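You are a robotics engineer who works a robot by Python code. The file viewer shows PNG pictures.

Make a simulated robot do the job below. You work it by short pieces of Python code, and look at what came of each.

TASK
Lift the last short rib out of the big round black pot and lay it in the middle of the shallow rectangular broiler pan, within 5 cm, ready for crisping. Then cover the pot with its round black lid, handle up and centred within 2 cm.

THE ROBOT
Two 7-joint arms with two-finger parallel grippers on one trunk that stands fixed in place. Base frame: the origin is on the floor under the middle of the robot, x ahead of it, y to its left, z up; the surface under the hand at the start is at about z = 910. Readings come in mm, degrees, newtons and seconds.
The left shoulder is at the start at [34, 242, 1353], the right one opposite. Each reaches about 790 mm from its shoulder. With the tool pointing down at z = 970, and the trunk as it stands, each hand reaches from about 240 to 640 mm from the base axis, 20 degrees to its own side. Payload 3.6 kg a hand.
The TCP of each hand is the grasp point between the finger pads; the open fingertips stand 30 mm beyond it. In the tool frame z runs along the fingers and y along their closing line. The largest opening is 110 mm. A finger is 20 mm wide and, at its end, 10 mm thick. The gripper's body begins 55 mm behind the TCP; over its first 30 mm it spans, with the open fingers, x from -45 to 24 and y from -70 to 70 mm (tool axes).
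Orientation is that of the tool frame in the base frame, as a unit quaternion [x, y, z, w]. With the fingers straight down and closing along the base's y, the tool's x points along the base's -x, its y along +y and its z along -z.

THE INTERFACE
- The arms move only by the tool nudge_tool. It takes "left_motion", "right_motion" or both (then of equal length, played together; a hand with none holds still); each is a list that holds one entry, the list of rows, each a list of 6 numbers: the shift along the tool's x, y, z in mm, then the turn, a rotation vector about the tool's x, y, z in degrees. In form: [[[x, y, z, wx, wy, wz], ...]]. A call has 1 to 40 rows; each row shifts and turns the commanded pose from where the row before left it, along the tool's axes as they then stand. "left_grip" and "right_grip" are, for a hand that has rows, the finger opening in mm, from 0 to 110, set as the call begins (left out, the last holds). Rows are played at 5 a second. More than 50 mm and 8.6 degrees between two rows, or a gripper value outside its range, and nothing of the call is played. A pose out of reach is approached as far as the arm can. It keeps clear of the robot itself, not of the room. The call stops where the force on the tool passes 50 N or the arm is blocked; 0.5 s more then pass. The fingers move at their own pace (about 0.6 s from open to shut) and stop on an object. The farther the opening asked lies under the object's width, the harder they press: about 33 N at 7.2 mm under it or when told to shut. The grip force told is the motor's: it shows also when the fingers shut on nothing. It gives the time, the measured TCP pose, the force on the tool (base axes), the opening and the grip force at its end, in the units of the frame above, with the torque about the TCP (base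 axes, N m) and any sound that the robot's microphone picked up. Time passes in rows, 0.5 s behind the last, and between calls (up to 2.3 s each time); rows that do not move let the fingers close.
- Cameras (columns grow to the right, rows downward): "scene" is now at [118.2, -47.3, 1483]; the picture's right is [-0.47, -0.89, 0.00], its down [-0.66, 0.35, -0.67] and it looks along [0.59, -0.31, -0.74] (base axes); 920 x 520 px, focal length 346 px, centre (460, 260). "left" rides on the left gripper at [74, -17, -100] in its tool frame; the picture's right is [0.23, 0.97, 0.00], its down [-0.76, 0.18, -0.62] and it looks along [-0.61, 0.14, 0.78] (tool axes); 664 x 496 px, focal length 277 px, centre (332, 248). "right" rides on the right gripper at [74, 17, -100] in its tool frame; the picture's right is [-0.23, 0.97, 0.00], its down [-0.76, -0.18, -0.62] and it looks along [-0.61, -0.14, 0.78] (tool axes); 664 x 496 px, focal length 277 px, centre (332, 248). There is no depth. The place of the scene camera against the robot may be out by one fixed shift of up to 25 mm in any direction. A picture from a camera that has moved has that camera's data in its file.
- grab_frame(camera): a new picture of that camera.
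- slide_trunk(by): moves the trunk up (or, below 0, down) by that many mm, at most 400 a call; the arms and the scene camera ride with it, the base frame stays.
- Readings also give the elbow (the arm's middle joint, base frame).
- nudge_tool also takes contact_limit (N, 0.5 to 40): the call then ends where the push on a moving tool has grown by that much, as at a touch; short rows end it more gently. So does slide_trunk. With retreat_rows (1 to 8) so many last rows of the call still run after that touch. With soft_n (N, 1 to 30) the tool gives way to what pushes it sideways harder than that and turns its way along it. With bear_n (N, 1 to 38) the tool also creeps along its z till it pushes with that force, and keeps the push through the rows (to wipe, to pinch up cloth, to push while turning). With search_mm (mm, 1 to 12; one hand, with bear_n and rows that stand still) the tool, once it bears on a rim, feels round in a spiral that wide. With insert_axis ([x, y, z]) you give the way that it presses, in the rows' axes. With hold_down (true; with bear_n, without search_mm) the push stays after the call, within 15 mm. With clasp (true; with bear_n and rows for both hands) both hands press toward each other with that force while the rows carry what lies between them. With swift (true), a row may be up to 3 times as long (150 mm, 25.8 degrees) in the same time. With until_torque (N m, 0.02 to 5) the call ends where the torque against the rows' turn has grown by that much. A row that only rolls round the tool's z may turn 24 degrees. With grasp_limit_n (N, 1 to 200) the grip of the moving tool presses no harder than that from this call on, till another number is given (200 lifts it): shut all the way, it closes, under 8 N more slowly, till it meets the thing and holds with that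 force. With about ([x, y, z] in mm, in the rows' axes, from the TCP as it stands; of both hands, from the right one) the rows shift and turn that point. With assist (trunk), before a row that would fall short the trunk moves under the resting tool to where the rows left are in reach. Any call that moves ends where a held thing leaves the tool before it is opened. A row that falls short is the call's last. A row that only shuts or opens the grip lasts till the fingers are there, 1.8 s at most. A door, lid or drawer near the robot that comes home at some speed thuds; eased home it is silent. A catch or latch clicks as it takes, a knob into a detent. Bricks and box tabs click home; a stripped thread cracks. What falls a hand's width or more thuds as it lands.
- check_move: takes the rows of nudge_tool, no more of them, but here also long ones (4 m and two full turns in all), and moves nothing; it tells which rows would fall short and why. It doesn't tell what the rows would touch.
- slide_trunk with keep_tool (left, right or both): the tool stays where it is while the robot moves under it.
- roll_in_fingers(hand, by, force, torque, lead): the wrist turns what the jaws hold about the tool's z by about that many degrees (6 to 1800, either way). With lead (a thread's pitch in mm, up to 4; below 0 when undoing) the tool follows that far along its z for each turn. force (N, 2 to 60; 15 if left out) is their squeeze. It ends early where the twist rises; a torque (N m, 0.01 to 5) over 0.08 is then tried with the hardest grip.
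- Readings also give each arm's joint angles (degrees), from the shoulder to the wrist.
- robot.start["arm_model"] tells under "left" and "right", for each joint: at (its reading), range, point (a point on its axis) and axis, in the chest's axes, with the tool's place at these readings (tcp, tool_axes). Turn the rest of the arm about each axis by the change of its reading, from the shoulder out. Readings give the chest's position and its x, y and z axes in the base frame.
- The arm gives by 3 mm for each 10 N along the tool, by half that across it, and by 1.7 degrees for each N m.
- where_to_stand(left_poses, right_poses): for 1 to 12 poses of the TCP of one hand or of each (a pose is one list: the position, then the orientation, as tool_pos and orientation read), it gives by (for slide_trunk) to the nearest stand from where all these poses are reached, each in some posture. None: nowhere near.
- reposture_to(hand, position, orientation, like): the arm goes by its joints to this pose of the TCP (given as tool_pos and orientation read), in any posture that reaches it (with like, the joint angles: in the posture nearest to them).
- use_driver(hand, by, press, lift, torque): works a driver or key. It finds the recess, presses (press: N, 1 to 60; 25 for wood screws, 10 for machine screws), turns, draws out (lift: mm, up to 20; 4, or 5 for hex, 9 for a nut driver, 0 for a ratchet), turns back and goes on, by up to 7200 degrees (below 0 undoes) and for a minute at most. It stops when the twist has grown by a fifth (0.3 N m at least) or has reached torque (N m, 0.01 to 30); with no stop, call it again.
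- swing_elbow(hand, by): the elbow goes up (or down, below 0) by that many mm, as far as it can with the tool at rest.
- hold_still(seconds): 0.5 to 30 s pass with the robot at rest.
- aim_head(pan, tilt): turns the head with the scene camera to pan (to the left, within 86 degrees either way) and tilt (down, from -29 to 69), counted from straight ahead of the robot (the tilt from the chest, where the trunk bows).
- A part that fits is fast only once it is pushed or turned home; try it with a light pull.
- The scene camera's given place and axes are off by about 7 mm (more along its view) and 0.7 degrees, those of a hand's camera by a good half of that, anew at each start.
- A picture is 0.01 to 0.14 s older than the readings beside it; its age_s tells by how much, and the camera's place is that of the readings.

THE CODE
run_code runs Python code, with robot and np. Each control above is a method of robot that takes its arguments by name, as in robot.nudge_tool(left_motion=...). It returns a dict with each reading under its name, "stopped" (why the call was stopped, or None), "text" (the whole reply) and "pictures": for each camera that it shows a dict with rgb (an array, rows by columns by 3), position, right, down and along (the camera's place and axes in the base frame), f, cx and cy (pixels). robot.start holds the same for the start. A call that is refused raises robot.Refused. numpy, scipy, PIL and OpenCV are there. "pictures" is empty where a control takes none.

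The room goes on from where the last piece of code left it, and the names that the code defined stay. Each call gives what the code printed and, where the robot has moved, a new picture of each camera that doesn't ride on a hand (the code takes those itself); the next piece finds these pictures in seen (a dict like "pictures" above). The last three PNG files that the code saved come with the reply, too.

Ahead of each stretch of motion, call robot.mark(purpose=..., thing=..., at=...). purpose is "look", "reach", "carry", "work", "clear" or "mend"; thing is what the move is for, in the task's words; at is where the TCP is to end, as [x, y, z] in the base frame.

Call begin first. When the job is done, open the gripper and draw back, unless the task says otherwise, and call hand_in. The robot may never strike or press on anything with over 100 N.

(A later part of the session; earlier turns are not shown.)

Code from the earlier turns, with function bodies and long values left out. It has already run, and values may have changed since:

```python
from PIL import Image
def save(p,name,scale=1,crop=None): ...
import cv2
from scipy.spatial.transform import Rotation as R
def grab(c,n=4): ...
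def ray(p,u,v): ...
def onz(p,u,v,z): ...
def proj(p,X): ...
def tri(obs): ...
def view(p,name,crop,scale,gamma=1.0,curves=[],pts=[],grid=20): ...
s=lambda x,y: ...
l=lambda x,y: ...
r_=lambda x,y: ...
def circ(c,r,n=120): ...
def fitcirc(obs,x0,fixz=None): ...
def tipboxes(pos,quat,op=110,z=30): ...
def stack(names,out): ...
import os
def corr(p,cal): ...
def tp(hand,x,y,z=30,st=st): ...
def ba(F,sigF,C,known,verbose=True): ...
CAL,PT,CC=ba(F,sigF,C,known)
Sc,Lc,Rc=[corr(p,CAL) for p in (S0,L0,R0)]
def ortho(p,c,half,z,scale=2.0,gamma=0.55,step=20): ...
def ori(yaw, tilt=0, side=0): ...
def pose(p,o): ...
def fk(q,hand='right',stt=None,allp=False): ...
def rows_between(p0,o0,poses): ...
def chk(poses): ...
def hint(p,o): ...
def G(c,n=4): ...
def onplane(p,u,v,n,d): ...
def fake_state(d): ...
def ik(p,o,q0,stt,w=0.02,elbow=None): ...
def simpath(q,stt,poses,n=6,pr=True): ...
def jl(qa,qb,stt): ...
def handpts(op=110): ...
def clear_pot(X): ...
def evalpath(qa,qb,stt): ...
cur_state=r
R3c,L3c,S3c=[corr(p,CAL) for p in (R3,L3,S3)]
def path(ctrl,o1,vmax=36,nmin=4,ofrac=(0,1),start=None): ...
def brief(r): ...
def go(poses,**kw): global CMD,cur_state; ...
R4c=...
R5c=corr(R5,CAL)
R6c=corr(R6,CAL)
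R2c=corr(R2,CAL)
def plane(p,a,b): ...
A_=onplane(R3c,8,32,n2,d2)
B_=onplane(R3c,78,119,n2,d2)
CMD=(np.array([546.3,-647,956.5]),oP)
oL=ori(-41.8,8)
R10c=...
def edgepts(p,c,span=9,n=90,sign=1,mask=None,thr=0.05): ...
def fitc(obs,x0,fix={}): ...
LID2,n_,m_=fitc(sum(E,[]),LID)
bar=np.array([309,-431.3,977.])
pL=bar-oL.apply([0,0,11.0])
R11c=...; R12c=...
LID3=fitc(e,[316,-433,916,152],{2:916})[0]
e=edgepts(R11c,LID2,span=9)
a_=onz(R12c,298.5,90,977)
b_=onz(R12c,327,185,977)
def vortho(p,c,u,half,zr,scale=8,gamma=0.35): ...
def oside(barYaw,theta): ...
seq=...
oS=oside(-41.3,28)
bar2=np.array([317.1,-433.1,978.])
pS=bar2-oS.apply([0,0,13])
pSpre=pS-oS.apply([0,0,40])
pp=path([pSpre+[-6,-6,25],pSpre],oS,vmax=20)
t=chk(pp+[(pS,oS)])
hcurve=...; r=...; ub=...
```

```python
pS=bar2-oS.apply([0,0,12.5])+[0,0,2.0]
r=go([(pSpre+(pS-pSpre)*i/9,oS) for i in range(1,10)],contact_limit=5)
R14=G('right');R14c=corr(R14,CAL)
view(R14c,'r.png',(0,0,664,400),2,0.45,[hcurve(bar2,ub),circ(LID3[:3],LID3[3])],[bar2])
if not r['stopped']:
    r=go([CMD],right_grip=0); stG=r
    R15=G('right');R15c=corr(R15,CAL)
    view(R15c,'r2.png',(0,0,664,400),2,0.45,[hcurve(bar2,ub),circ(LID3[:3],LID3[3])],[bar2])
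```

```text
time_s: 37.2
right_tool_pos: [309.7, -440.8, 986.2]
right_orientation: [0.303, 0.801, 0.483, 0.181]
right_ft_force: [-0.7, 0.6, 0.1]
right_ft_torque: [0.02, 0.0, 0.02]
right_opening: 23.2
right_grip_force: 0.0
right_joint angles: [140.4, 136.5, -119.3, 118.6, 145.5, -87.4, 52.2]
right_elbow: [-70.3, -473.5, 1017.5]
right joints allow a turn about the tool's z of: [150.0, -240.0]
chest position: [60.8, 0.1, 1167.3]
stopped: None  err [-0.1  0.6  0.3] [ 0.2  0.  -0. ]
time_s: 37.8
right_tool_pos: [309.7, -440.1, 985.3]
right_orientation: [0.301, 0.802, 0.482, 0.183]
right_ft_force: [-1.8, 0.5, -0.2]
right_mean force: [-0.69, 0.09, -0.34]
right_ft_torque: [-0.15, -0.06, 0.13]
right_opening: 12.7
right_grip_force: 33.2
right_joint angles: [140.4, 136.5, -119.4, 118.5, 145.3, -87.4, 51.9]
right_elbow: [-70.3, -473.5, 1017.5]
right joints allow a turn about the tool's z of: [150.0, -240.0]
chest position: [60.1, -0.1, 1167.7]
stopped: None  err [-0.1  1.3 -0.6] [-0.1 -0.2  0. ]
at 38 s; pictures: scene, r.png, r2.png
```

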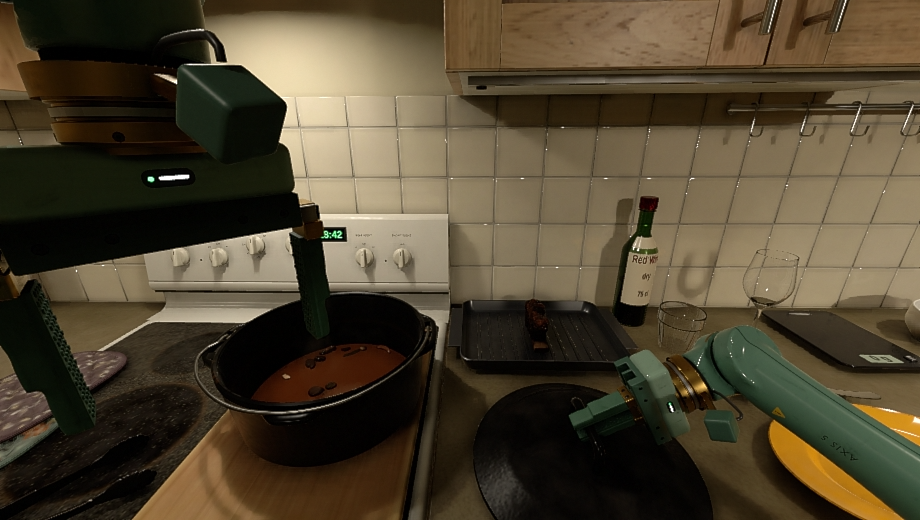

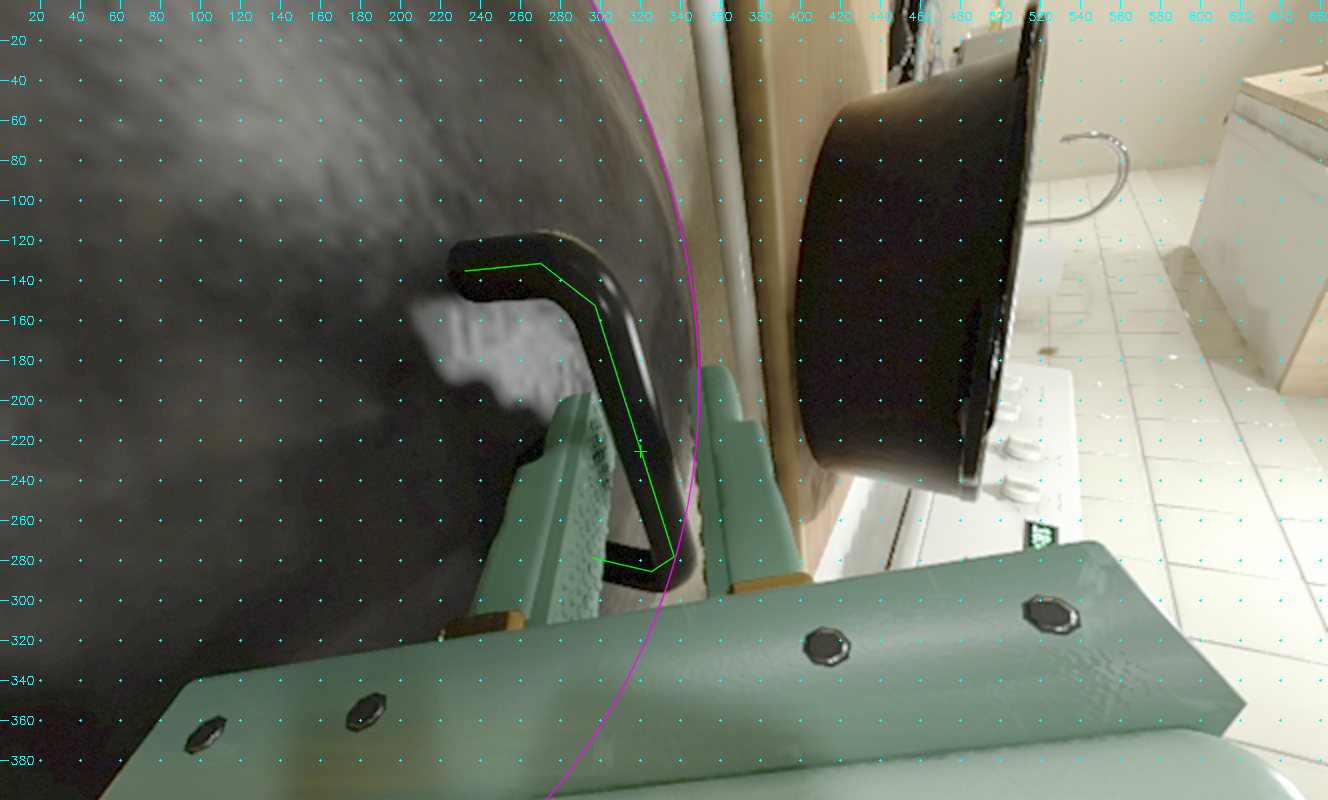

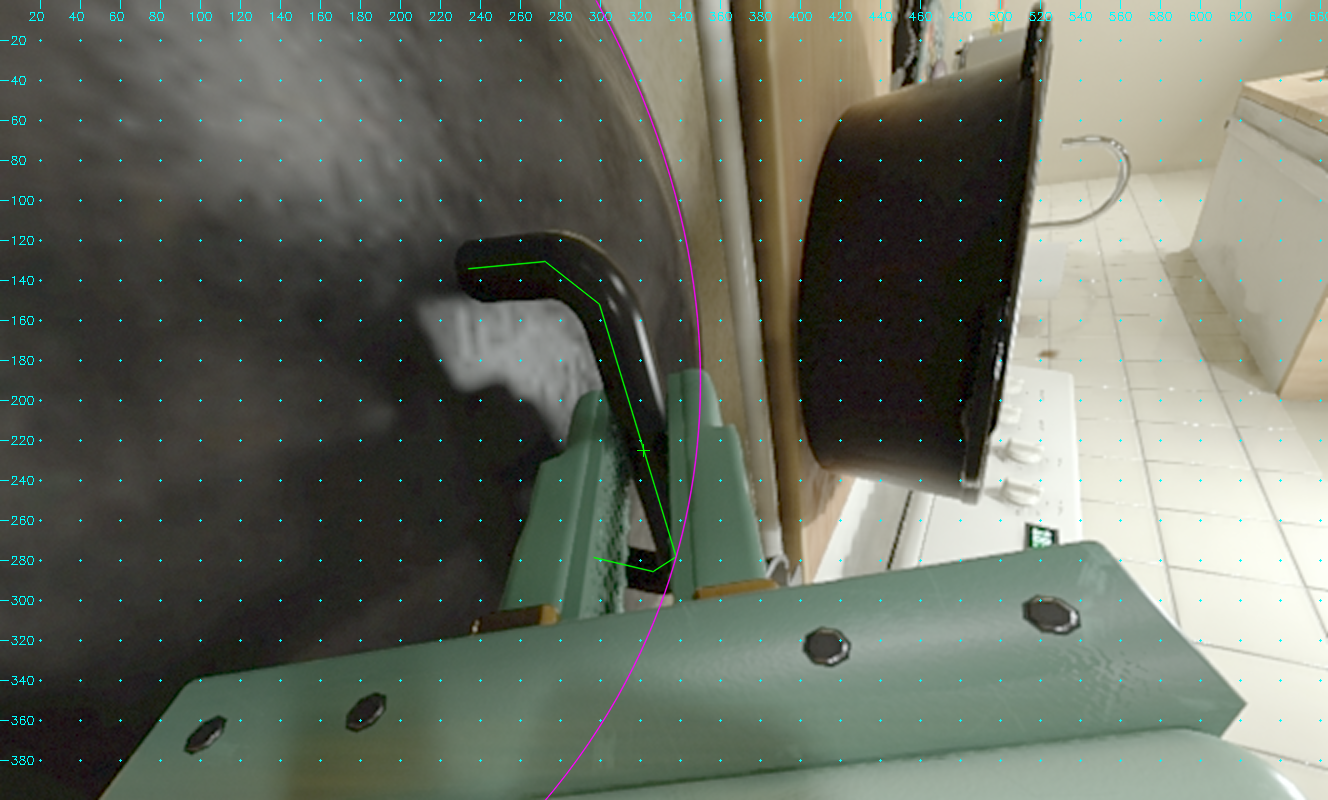

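```python
robot.mark(purpose="carry",thing="round black lid",at=[645,-238,1118])
r=go(path([pS+[0,0,22]],oS,vmax=6))
def rel(st0,st1):
    R0_=R.from_quat(st0['right_orientation']);R1_=R.from_quat(st1['right_orientation'])
    return lambda X:(R1_*R0_.inv()).apply(X-np.array(st0['right_tool_pos']))+st1['right_tool_pos']
R16=G('right');R16c=corr(R16,CAL);T=rel(stG,r)
view(R16c,'r.png',(100,0,564,330),2.6,0.45,[T(hcurve(bar2,ub)),T(circ(LID3[:3],LID3[3]))],[T(bar2)])
r=robot.hold_still(seconds=1.0);cur_state=r;brief(r)
R17=G('right');R17c=corr(R17,CAL);T=rel(stG,r)
view(R17c,'r2.png',(100,0,564,330),2.6,0.45,[T(hcurve(bar2,ub)),T(circ(LID3[:3],LID3[3]))],[T(bar2)])
```

```text
time_s: 40.1
right_tool_pos: [310.3, -439.7, 1009.3]
right_orientation: [0.304, 0.803, 0.481, 0.179]
right_ft_force: [0.1, 0.2, -24.4]
right_ft_torque: [-0.24, 0.19, 0.01]
right_opening: 12.7
right_grip_force: 32.8
right_joint angles: [139.3, 135.1, -115.5, 120.2, 147.1, -88.3, 56.1]
right_elbow: [-65.2, -481.9, 1026.6]
right joints allow a turn about the tool's z of: [140.0, -250.0]
chest position: [61.6, -0.7, 1167.6]
stopped: None  err [0.5 1.7 1.4] [-0.   0.4 -0. ]
time_s: 41.1
right_tool_pos: [310.4, -440.0, 1009.0]
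right_orientation: [0.304, 0.803, 0.481, 0.179]
right_ft_force: [0.0, 0.2, -25.1]
right_mean force: [-0.21, -0.14, -25.6]
right_ft_torque: [-0.21, 0.15, 0.03]
right_opening: 12.7
right_grip_force: 33.1
right_joint angles: [139.3, 135.1, -115.5, 120.2, 147.1, -88.3, 56.1]
right_elbow: [-67.7, -483.0, 1026.2]
chest position: [61.8, -0.9, 1167.6]
at 41 s; pictures: scene, r.png, r2.png
```

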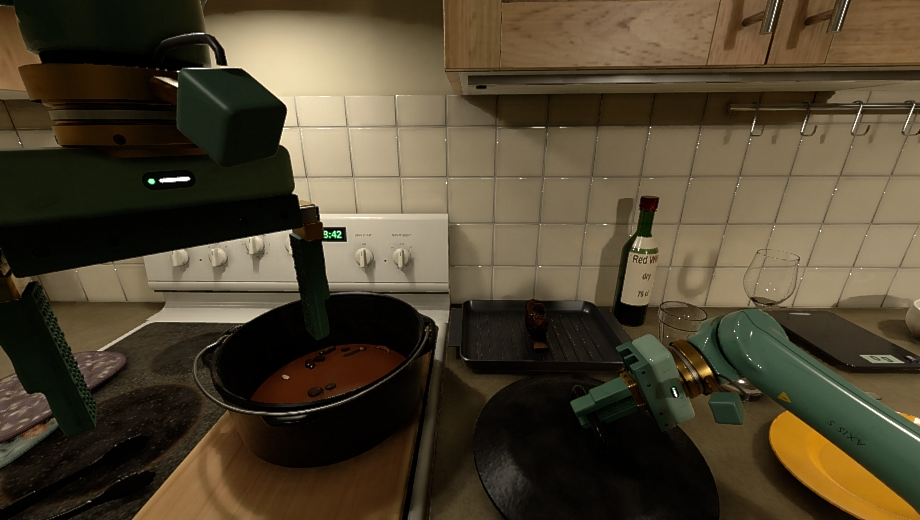

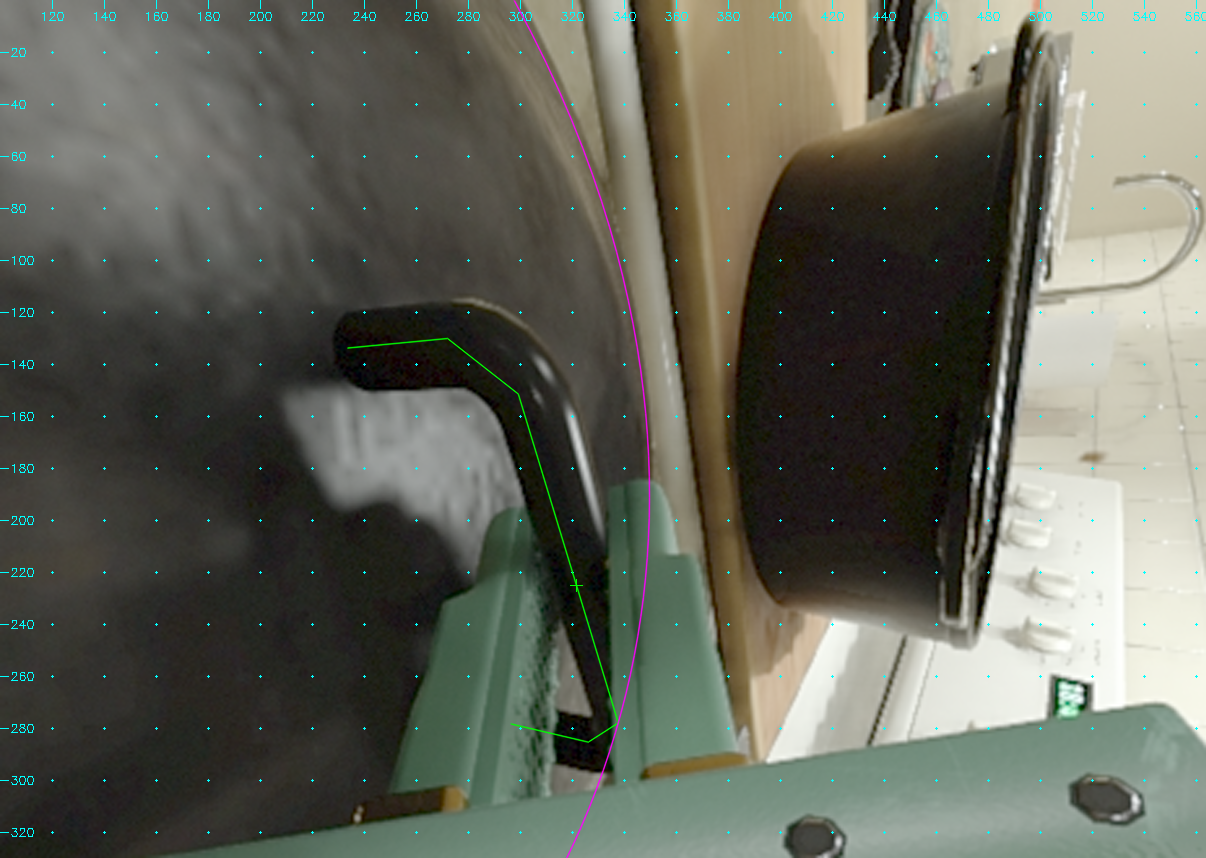

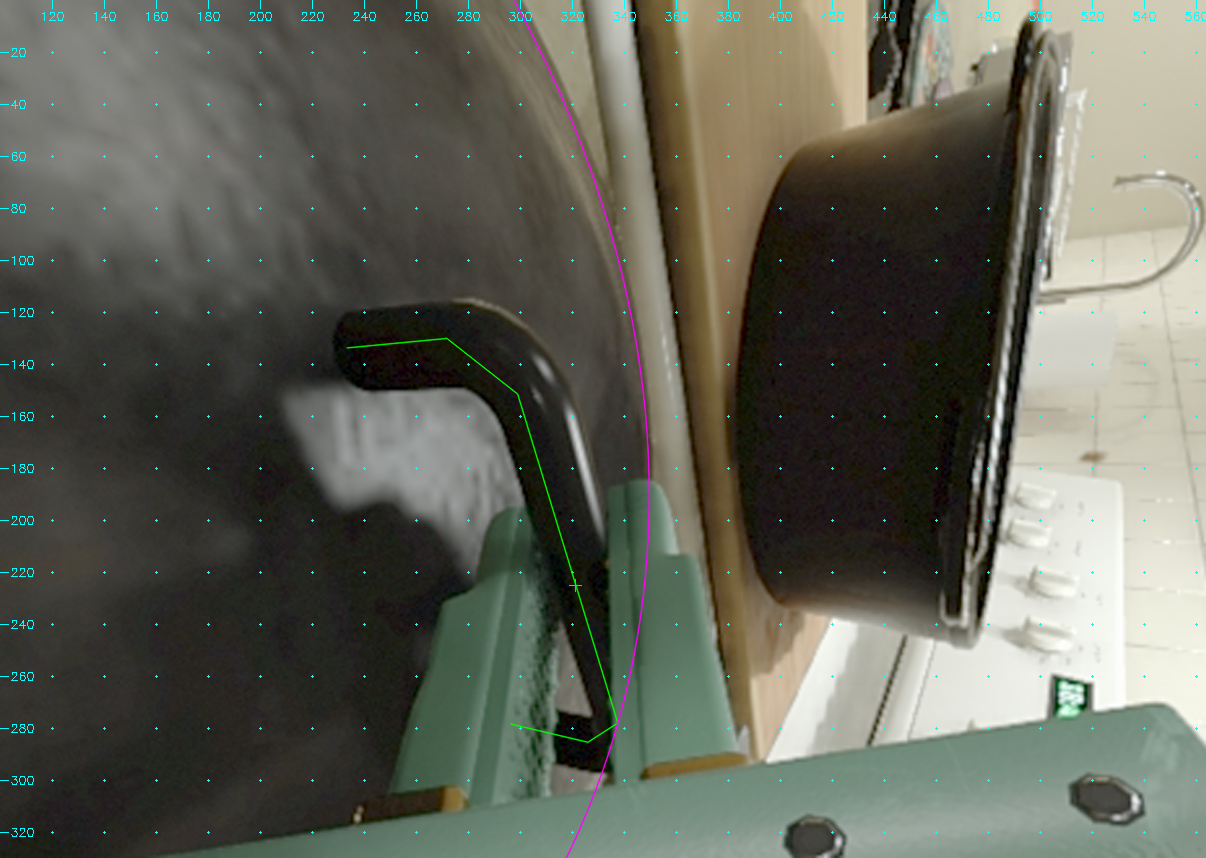

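```python
c0=[654,-233,1046,152]
Ep=[edgepts(p,c0,span=6,n=180) for p in (R3c,R4c,R6c,Lc,L3c)]
POT2,n_,m_=fitc(sum(Ep,[]),c0);print(POT2.round(1),n_,m_)
print('right only',fitc(sum(Ep[:3],[]),c0))
for e in Ep: print(fitc(e,POT2,{2:POT2[2],3:POT2[3]}))
view(R17c,'a.png',(370,0,540,260),4,0.45,[circ(POT2[:3],POT2[3])]);view(R15c,'b.png',(370,0,540,260),4,0.45,[circ(POT2[:3],POT2[3])])
Image.fromarray(np.hstack([np.array(Image.open(n+'.png')) for n in 'ab'])).save('z.png');os.remove('a.png');os.remove('b.png')
view(R3c,'r.png',(270,0,664,290),3.4,0.35,[circ(POT2[:3],POT2[3])])
off=np.array(stG['right_tool_pos'])[:2]-LID3[:2];print(off)
pT=np.array([*(POT2[:2]+off),1142.])
pp=path([[310,-441,1100],[325,-432,1158],[450,-357,1160],[pT[0]-25,pT[1]-15,1160],pT],oS,vmax=22)
for p,o in pp: print(p.round(),round(np.linalg.norm(p[:2]-off-POT2[:2])-152-182),round(p[2]-76))
print(chk(pp+[(pT-[0,0,30],oS)]))
```

```text
[ 654.5 -233.9 1043.9  152.4] 421 1.67
right only (array([ 656.02583892, -236.33633893, 1041.22696749,  154.69950049]), 188, np.float64(1.38))
(array([ 653.7468795 , -236.42428867, 1043.89793732,  152.3751503 ]), 96, np.float64(0.96))
(array([ 651.65968282, -246.2653067 , 1043.89793732,  152.3751503 ]), 34, np.float64(1.78))
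(array([ 655.6430582 , -235.40040717, 1043.89793732,  152.3751503 ]), 58, np.float64(1.6))
(array([ 654.3362546 , -233.22739323, 1043.89793732,  152.3751503 ]), 150, np.float64(1.41))
(array([ 655.64630821, -233.58502484, 1043.89793732,  152.3751503 ]), 83, np.float64(1.45))
[-7.39993743 -6.90944947]
[ 310. -441. 1014.] 58 938
[ 310. -441. 1028.] 58 952
[ 310. -441. 1050.] 58 974
[ 311. -440. 1071.] 57 995
[ 312. -440. 1093.] 55 1017
[ 315. -438. 1115.] 53 1039
[ 320. -435. 1135.] 46 1059
[ 334. -427. 1149.] 30 1073
[ 352. -416. 1155.] 9 1079
[ 370. -405. 1158.] -12 1082
[ 389. -394. 1159.] -34 1083
[ 408. -382. 1159.] -56 1083
[ 426. -371. 1160.] -77 1084
[ 445. -360. 1160.] -99 1084
[ 464. -349. 1160.] -121 1084
[ 482. -338. 1160.] -143 1084
[ 501. -327. 1160.] -164 1084
[ 520. -316. 1160.] -186 1084
[ 538. -305. 1160.] -208 1084
[ 557. -294. 1160.] -229 1084
[ 576. -283. 1159.] -251 1083
[ 594. -272. 1157.] -273 1081
[ 613. -261. 1154.] -294 1078
[ 631. -250. 1150.] -316 1074
[ 643. -243. 1145.] -329 1069
[ 647. -241. 1142.] -334 1066
every row is in reach
at 41 s; pictures: scene, z.png, r.png
```

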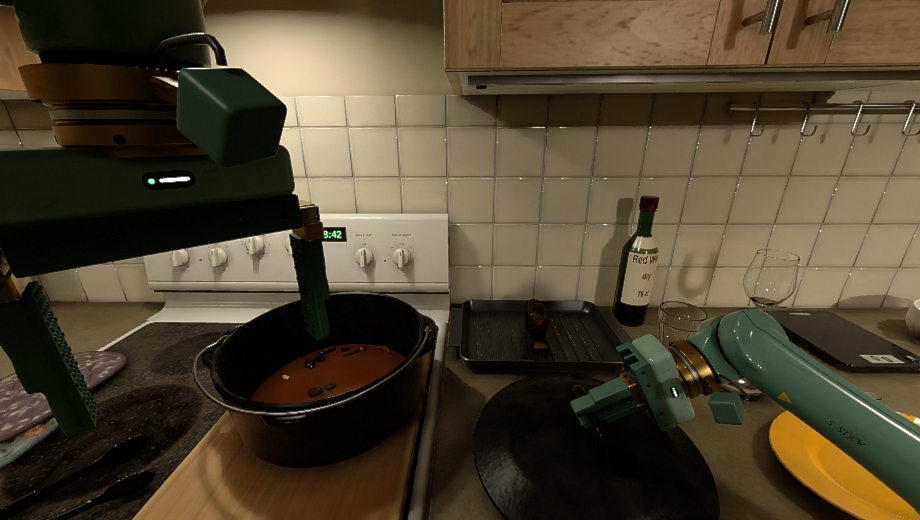

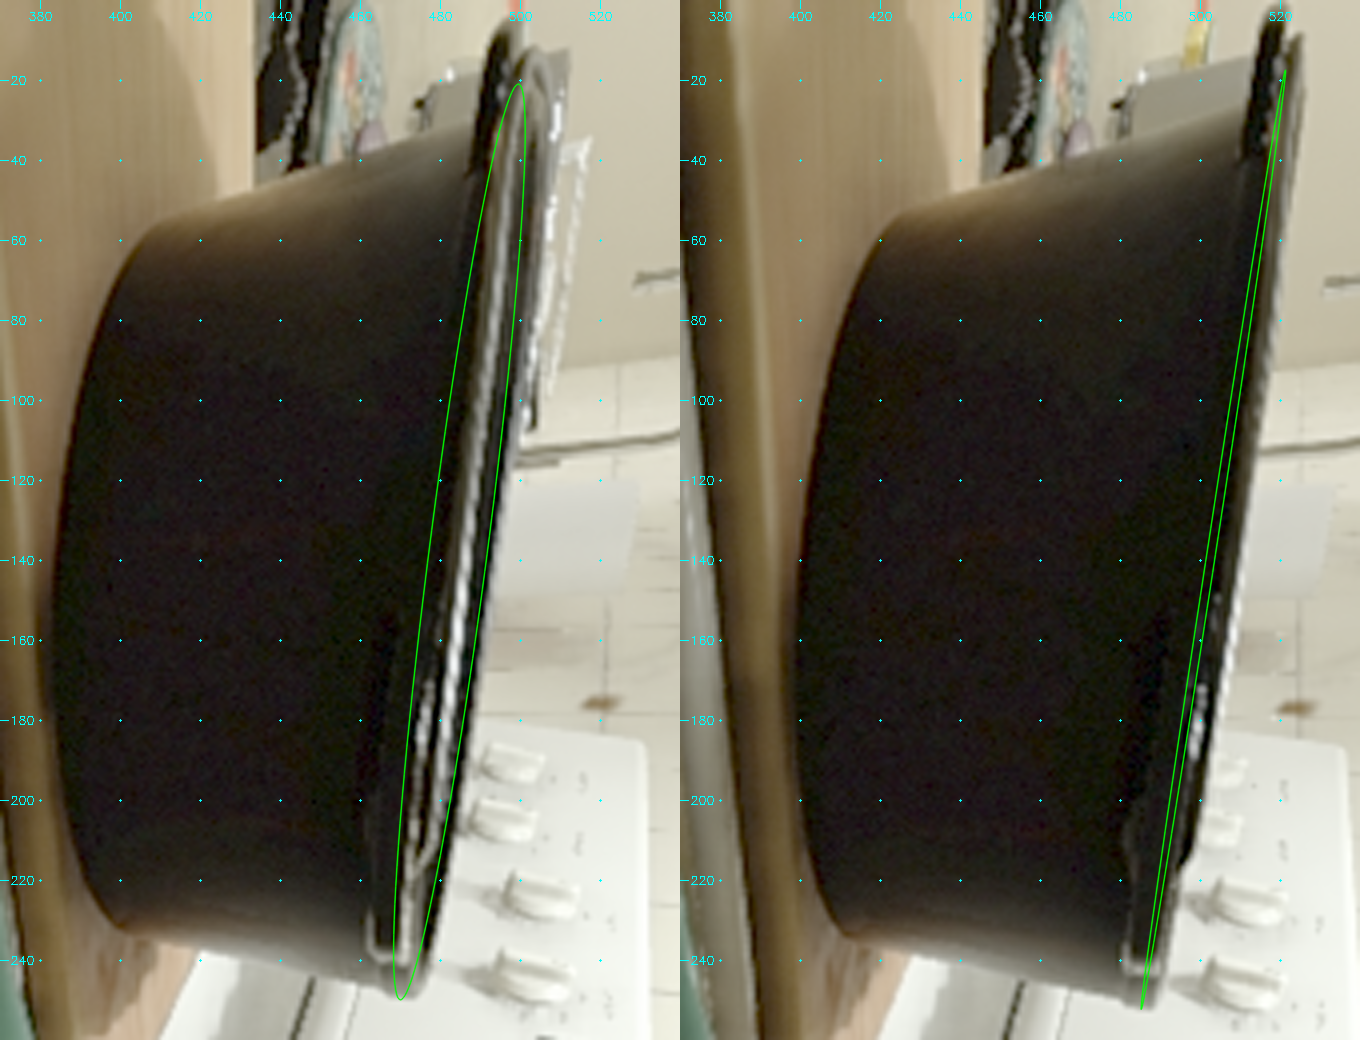

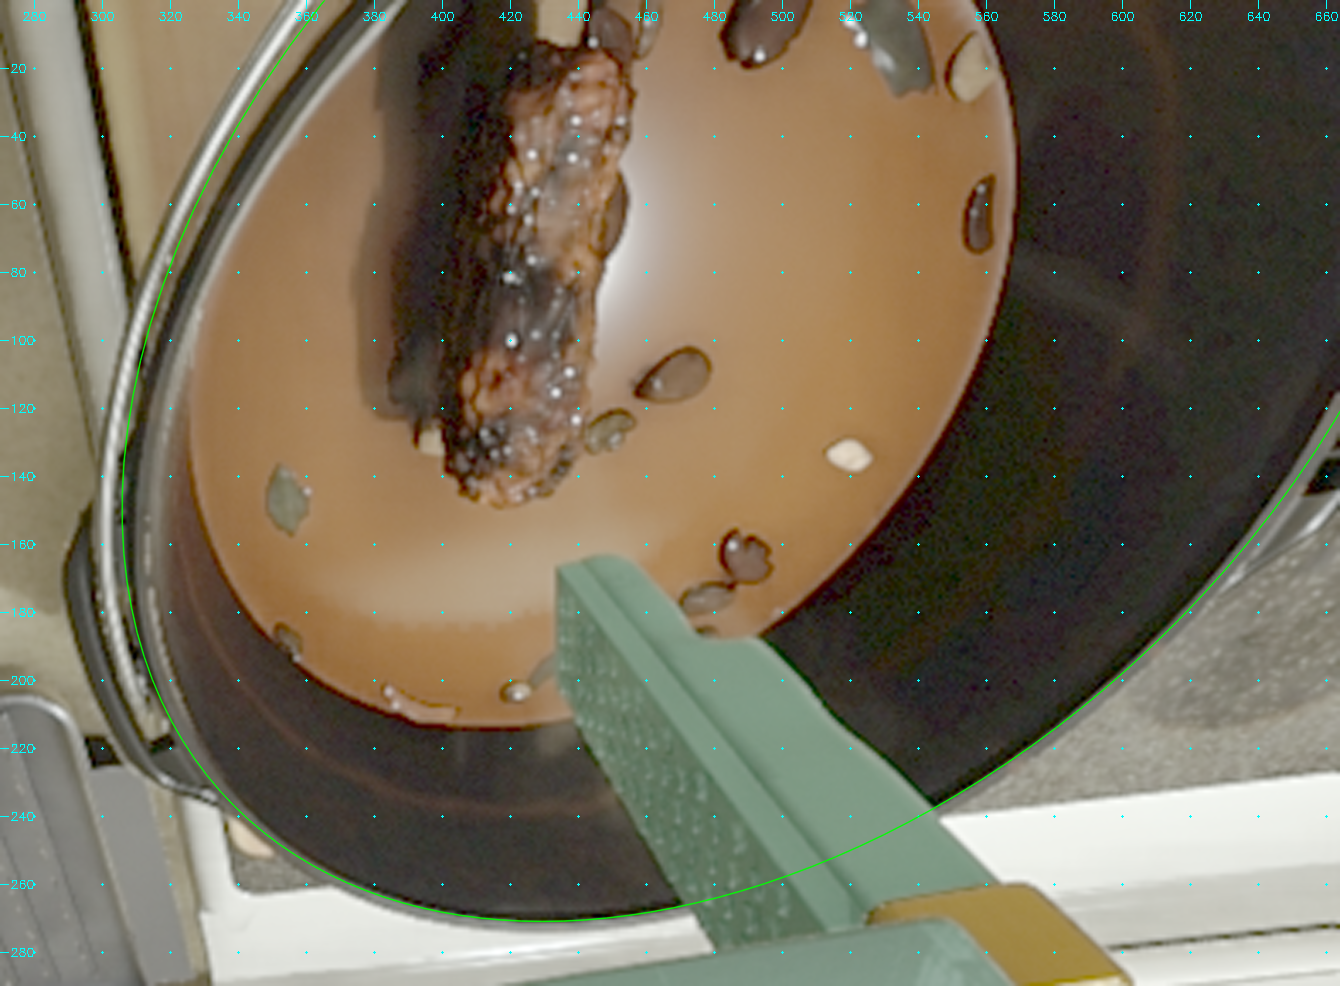

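```python
c0=[655,-234,1048,151]
farm=lambda uv,a:(a<40 or a>275)
Ef=[edgepts(p,c0,span=7,n=180,mask=farm) for p in (R3c,R4c,R6c,Lc)]
near=[(R4c,60+x/3.4,y/3.4) for x,y in [(296,5),(255,90),(222,180),(200,270),(187,370),(183,470),(188,550),(283,825),(312,875)]]*4
for z in (1045,1048,1051): print(fitc(sum(Ef,[])+near,c0,{2:z}))
print('free',fitc(sum(Ef,[])+near,c0))
Es=[edgepts(p,[659,-236,938,137],span=8,n=120,sign=-1,thr=0.15) for p in (R3c,R4c,R5c,R6c,Lc)]
print('sauce',fitc(sum(Es,[]),[659,-236,938,137]))
for e in Es: print(fitc(e,[659,-236,938,137],{2:940}))
```

```text
(array([ 654.09374474, -236.98903352, 1045.        ,  151.65477061]), 118, np.float64(0.34))
(array([ 652.93607593, -234.89239678, 1048.        ,  148.96913847]), 118, np.float64(0.65))
(array([ 652.06409067, -233.46424177, 1051.        ,  146.61590087]), 118, np.float64(0.53))
free (array([ 653.30184424, -235.60306767, 1046.91302491,  149.8843439 ]), 118, np.float64(0.61))
sauce (array([ 657.00819492, -236.41945949,  938.70991524,  135.56968392]), 258, np.float64(0.51))
(array([ 657.15590756, -237.11773303,  940.        ,  134.4005226 ]), 74, np.float64(0.22))
(array([ 656.32763742, -236.06079097,  940.        ,  134.91589463]), 67, np.float64(0.12))
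(array([ 655.02197414, -236.89356597,  940.        ,  135.13088915]), 18, np.float64(0.1))
(array([ 656.73312209, -234.88209151,  940.        ,  134.85716768]), 40, np.float64(0.12))
(array([ 656.97011231, -234.69383118,  940.        ,  135.24507485]), 59, np.float64(0.62))
at 41 s; pictures: none, as the robot has not moved
```

```python
POT3=np.array([655,-235.5,1047,150.5])
pT=np.array([*(POT3[:2]+off),1143.])
pp=path([[310,-441,1100],[325,-432,1158],[450,-357,1160],[pT[0]-25,pT[1]-15,1160],pT],oS,vmax=21)
robot.mark(purpose="carry",thing="round black lid",at=[pT[0],pT[1],1120])
r=go(pp)
R18=G('right');R18c=corr(R18,CAL);T=rel(stG,r);L18=G('left');L18c=corr(L18,CAL)
print('lid centre',T(LID3[:3]))
view(R18c,'r.png',(0,0,664,400),2,0.45,[T(hcurve(bar2,ub)),T(circ(LID3[:3],LID3[3]))],[T(bar2)])
view(L18c,'l.png',(20,140,340,340),4,0.45,[circ(POT3[:3],POT3[3]),T(circ(LID3[:3],LID3[3]))])
```

```text
time_s: 47.7
right_tool_pos: [648.7, -241.9, 1144.2]
right_orientation: [0.303, 0.802, 0.482, 0.18]
right_ft_force: [0.2, 0.2, -27.3]
right_ft_torque: [-0.17, 0.17, 0.01]
right_opening: 12.7
right_grip_force: 33.4
right_joint angles: [119.4, 55.5, -106.2, 86.3, 142.6, -40.1, 64.5]
right_elbow: [269.1, -483.5, 1224.8]
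right joints allow a turn about the tool's z of: [120.0, -260.0]
chest position: [62.5, -1.2, 1167.3]
stopped: None  err [1.1 0.5 1.2] [0.1 0.2 0. ]
lid centre [ 655.63481024 -234.81683609 1074.86943847]
at 48 s; pictures: scene, r.png, l.png
```

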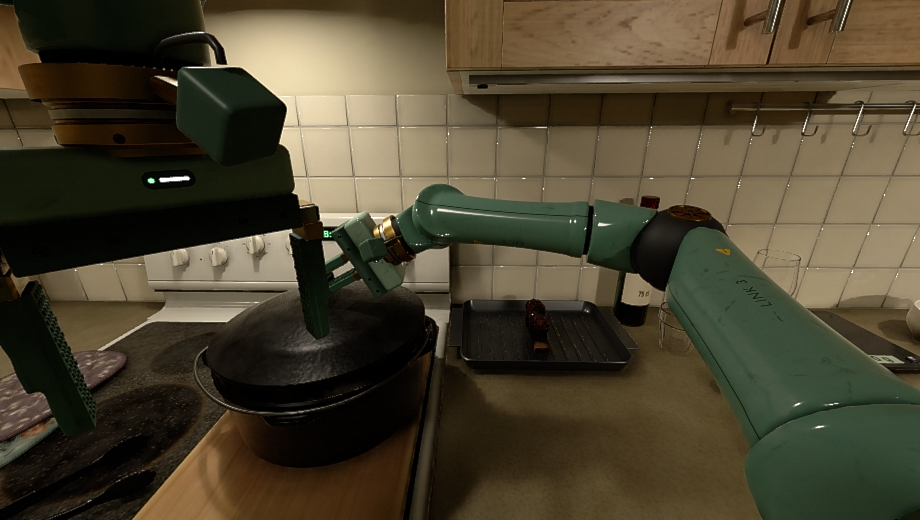

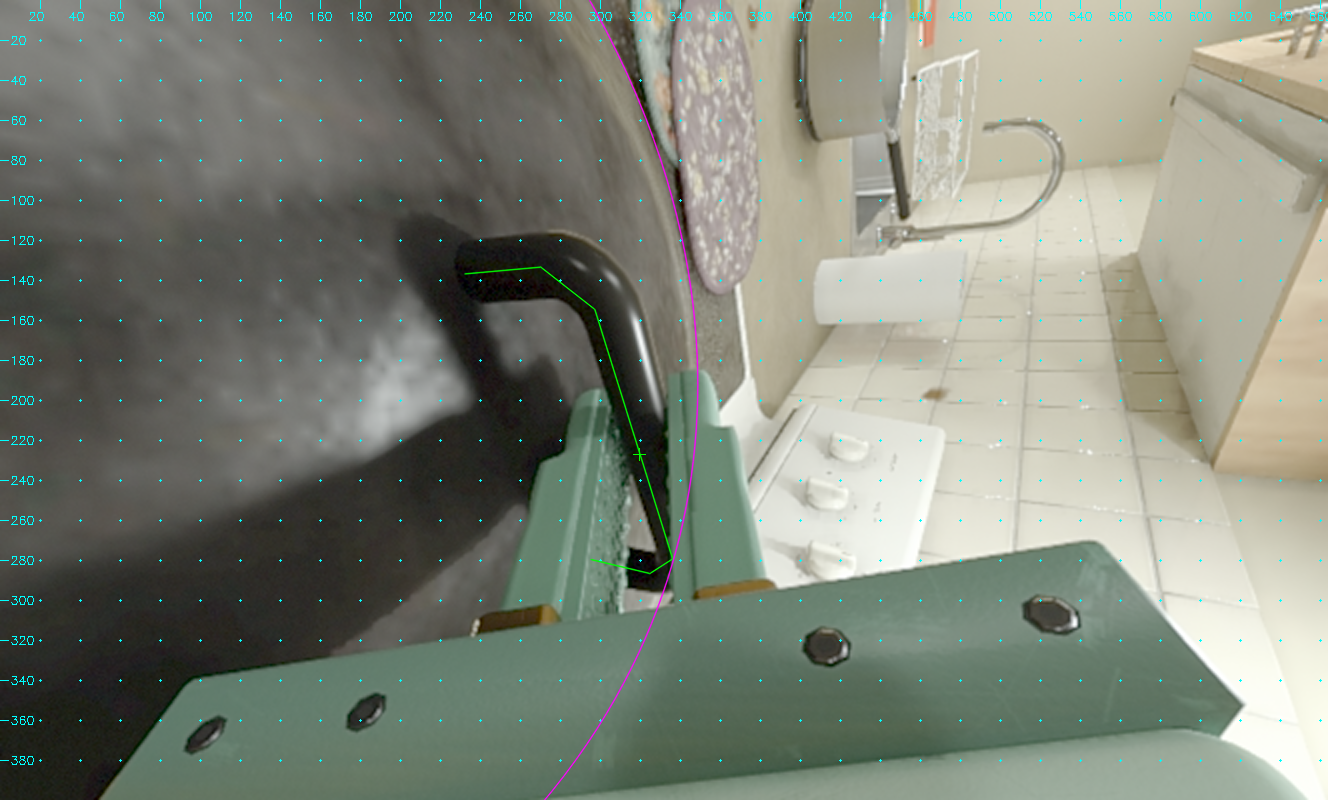

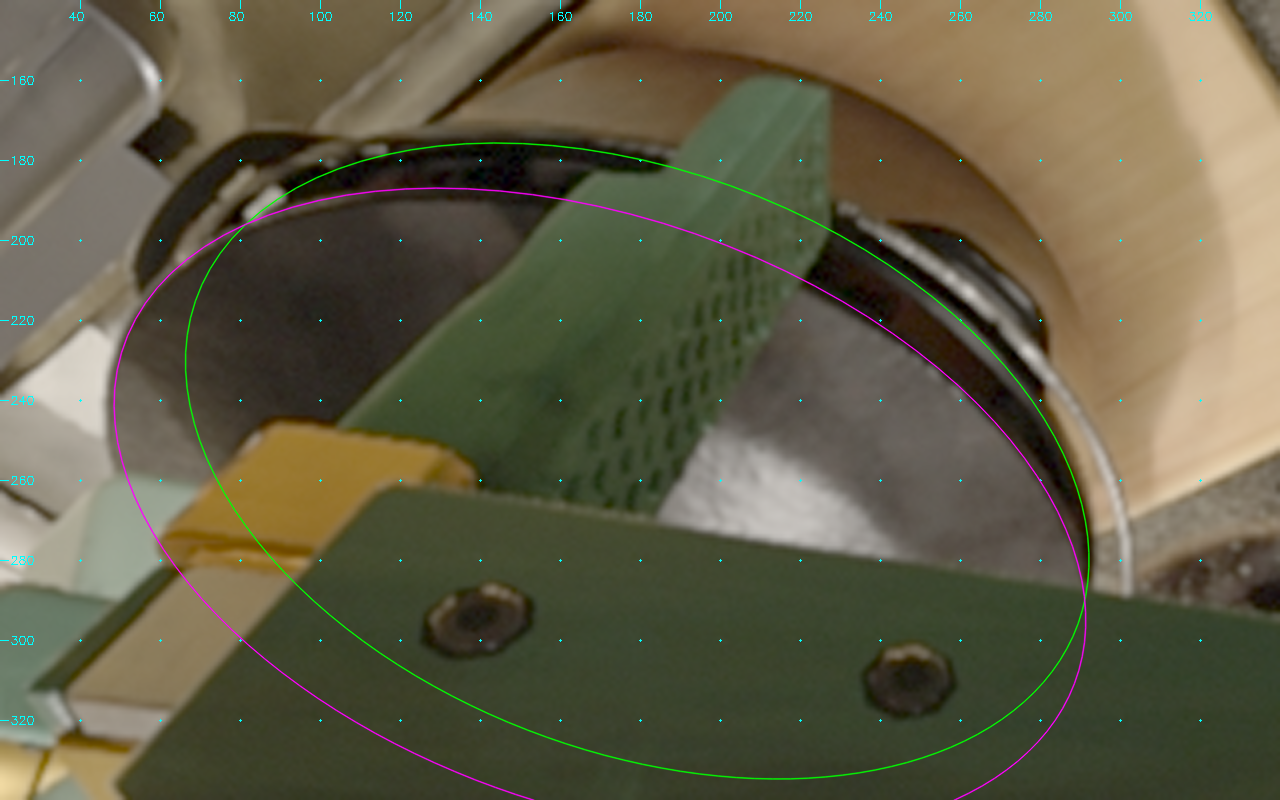

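```python
p0=CMD[0].copy()
zs=np.cumsum([3,4,4,4,3,2.5]+[2]*9)
r=go([(p0+[-1.2*min(1,z/10),-0.6*min(1,z/10),-z],oS) for z in zs],contact_limit=22)
R19=G('right');R19c=corr(R19,CAL);T=rel(stG,r);L19=G('left');L19c=corr(L19,CAL);S19=G('scene')
print('lid centre',T(LID3[:3]))
view(R19c,'r.png',(0,0,664,400),2,0.45,[T(hcurve(bar2,ub)),T(circ(LID3[:3],LID3[3]))],[T(bar2)])
view(L19c,'l.png',(20,140,340,340),4,0.45,[circ(POT3[:3],POT3[3])])
view(S19,'s.png',(180,230,460,480),4,0.45)
```

```text
time_s: 50.9
right_tool_pos: [646.8, -241.7, 1121.6]
right_orientation: [0.3, 0.803, 0.482, 0.181]
right_ft_force: [0.5, -0.1, -18.5]
right_ft_torque: [-0.18, 0.0, -0.01]
right_opening: 12.7
right_grip_force: 32.8
right_joint angles: [115.9, 56.4, -105.0, 87.6, 140.9, -37.6, 62.3]
right_elbow: [269.7, -486.9, 1212.0]
right joints allow a turn about the tool's z of: [120.0, -260.0]
chest position: [62.2, -0.2, 1166.6]
stopped in row 14 (right hand): the force on the tool changed by as much as was asked; the commanded pose now lies on the row's line, as far along as the tool got
stopped: stopped in row 14 (right hand): the force on the tool changed by as much as was asked; the commanded pose now lies on the row's line, as far along as the tool got  err [ 0.4  1.3 17.1] [-0.1 -0.1  0.3]
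lid centre [ 653.99037871 -234.76912011 1052.28008278]
at 51 s; pictures: scene, r.png, l.png, s.png
```

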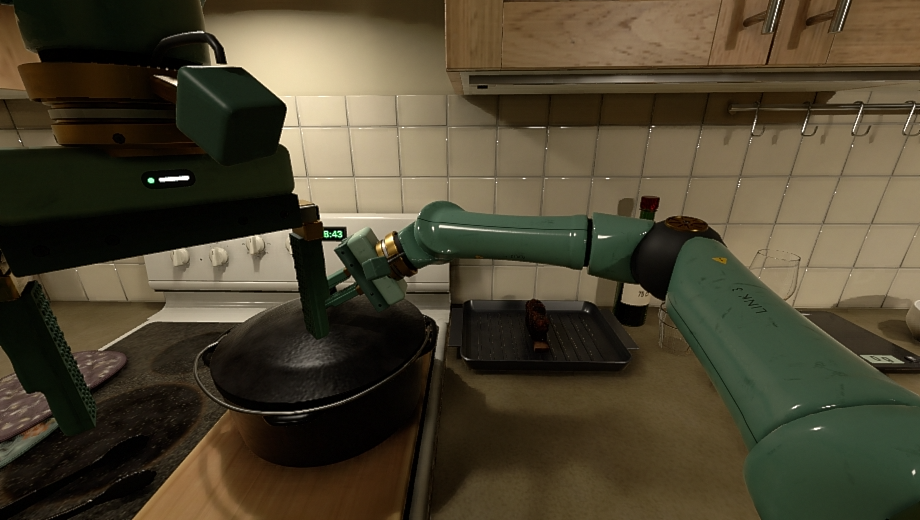

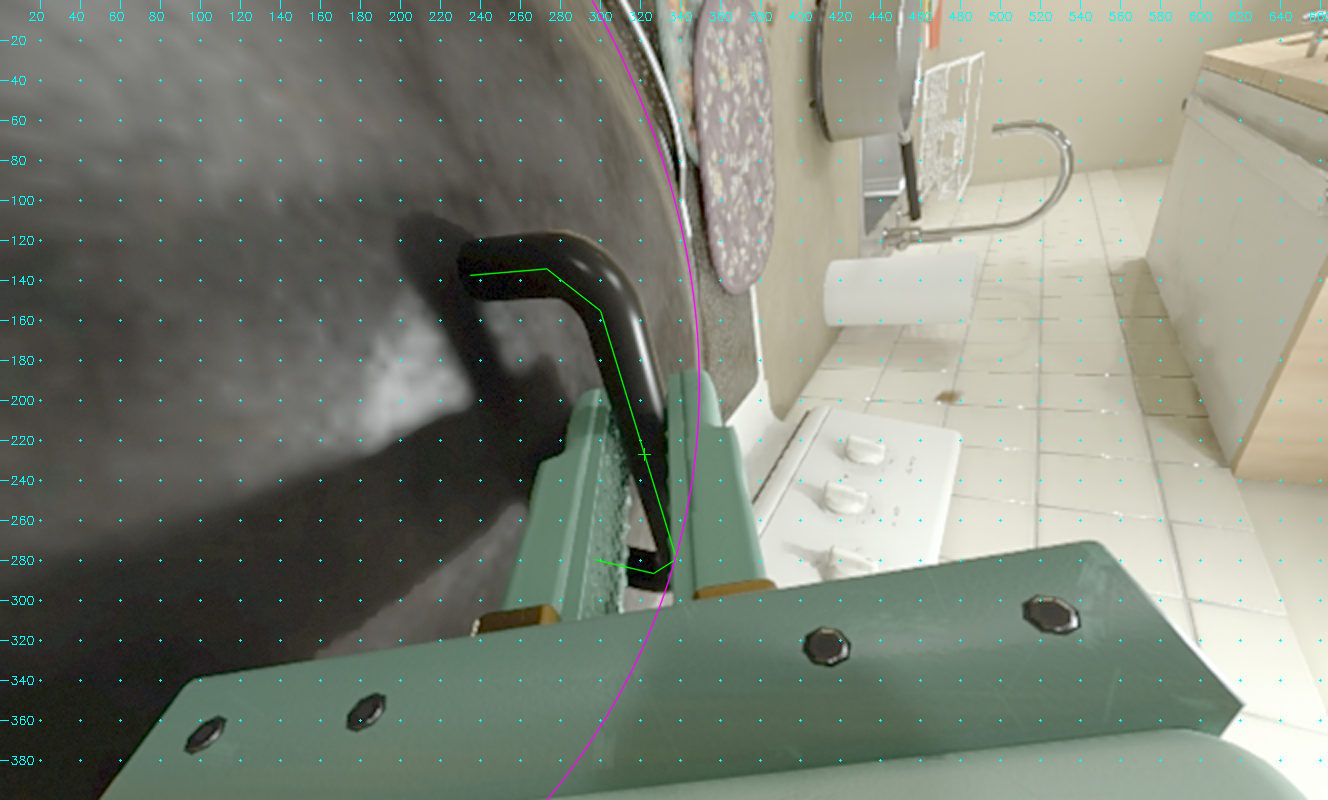

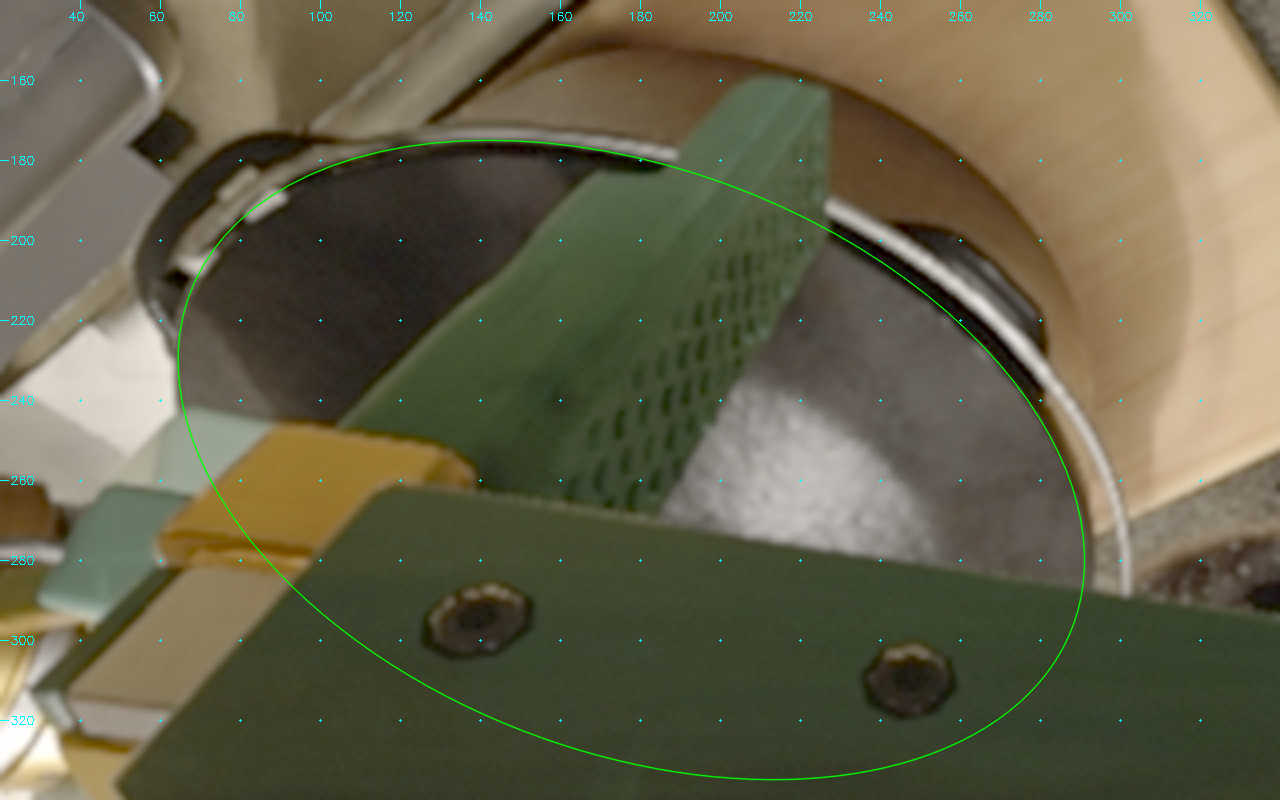

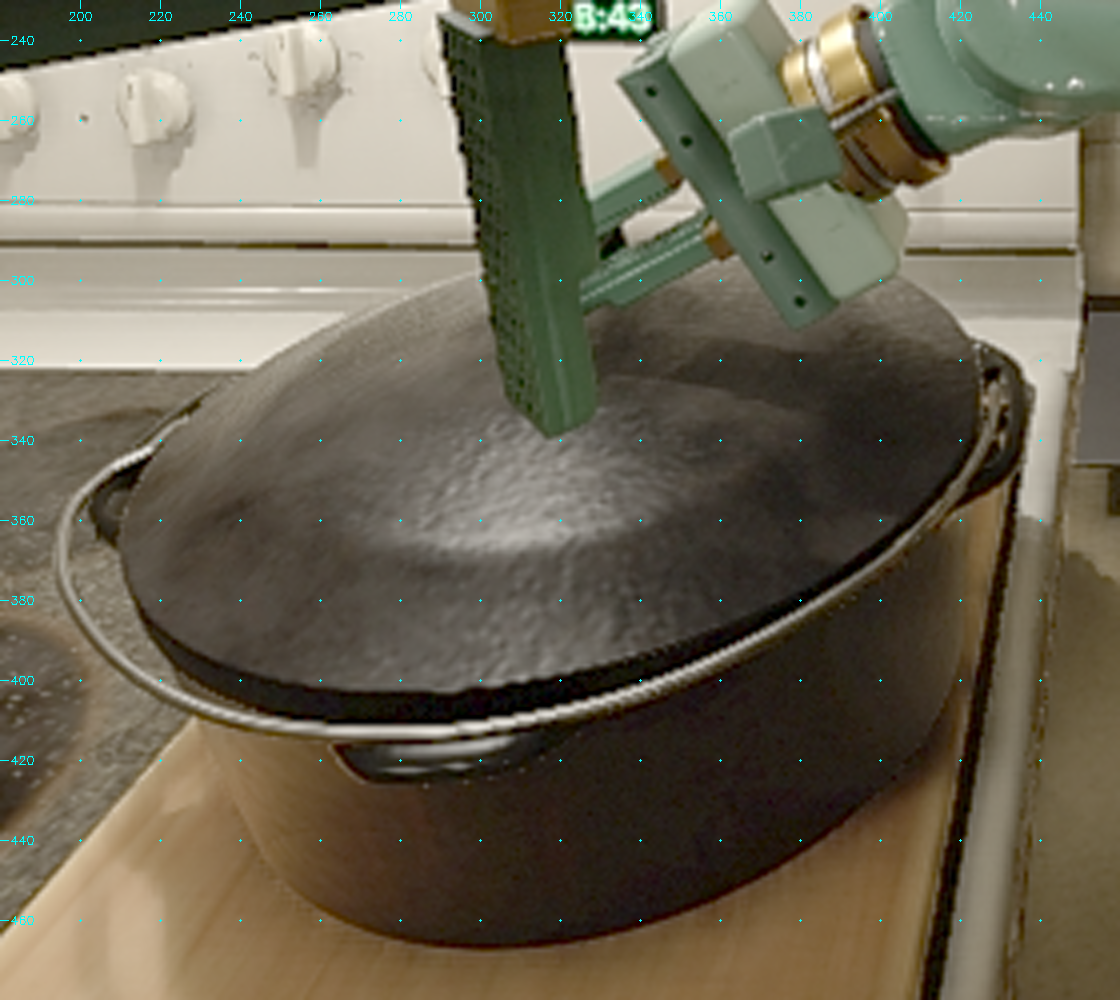

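```python
CMD=(CMD[0],oS)
robot.mark(purpose="clear",thing="round black lid",at=[545,-345,1185])
r=go([(CMD[0]-[0,0,0.5],oS)],right_grip=24)
R20=G('right');R20c=corr(R20,CAL);L20=G('left');L20c=corr(L20,CAL);S20=G('scene')
view(R20c,'r.png',(0,0,664,400),2,0.45,[T(hcurve(bar2,ub)),T(circ(LID3[:3],LID3[3]))],[T(bar2)])
view(S20,'s.png',(180,230,460,480),4,0.45)
zt=oS.apply([0,0,1])
pp=path([CMD[0]-60*zt,CMD[0]-115*zt,[520,-350,1185]],oS,vmax=24)
print([p.round().tolist() for p,o in pp],chk(pp))
simpath(np.array(r['right_joint angles']),r,[('end',*pp[-1])])
```

```text
time_s: 53.3
right_tool_pos: [646.2, -240.9, 1119.5]
right_orientation: [0.301, 0.802, 0.483, 0.181]
right_ft_force: [-1.1, 0.7, 3.8]
right_ft_torque: [0.04, 0.01, 0.01]
right_opening: 23.1
right_grip_force: 0.1
right_joint angles: [115.0, 56.3, -104.5, 87.1, 141.1, -37.6, 61.8]
right_elbow: [268.3, -485.6, 1209.7]
right joints allow a turn about the tool's z of: [130.0, -260.0]
chest position: [59.3, -0.8, 1167.1]
stopped: None  err [-0.6  0.8 -1.6] [ 0.1 -0.1  0.2]
[[643.0, -246.0, 1124.0], [634.0, -256.0, 1131.0], [621.0, -271.0, 1142.0], [607.0, -287.0, 1153.0], [594.0, -302.0, 1164.0], [577.0, -316.0, 1172.0], [558.0, -328.0, 1177.0], [539.0, -340.0, 1182.0], [525.0, -347.0, 1184.0], [520.0, -350.0, 1185.0]] every row is in reach
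end [ 129.   83. -102.  103.  145.  -60.   71.] err 0.0 margin 19 elbow [ 141. -548. 1192.]
at 53 s; pictures: scene, r.png, s.png
```

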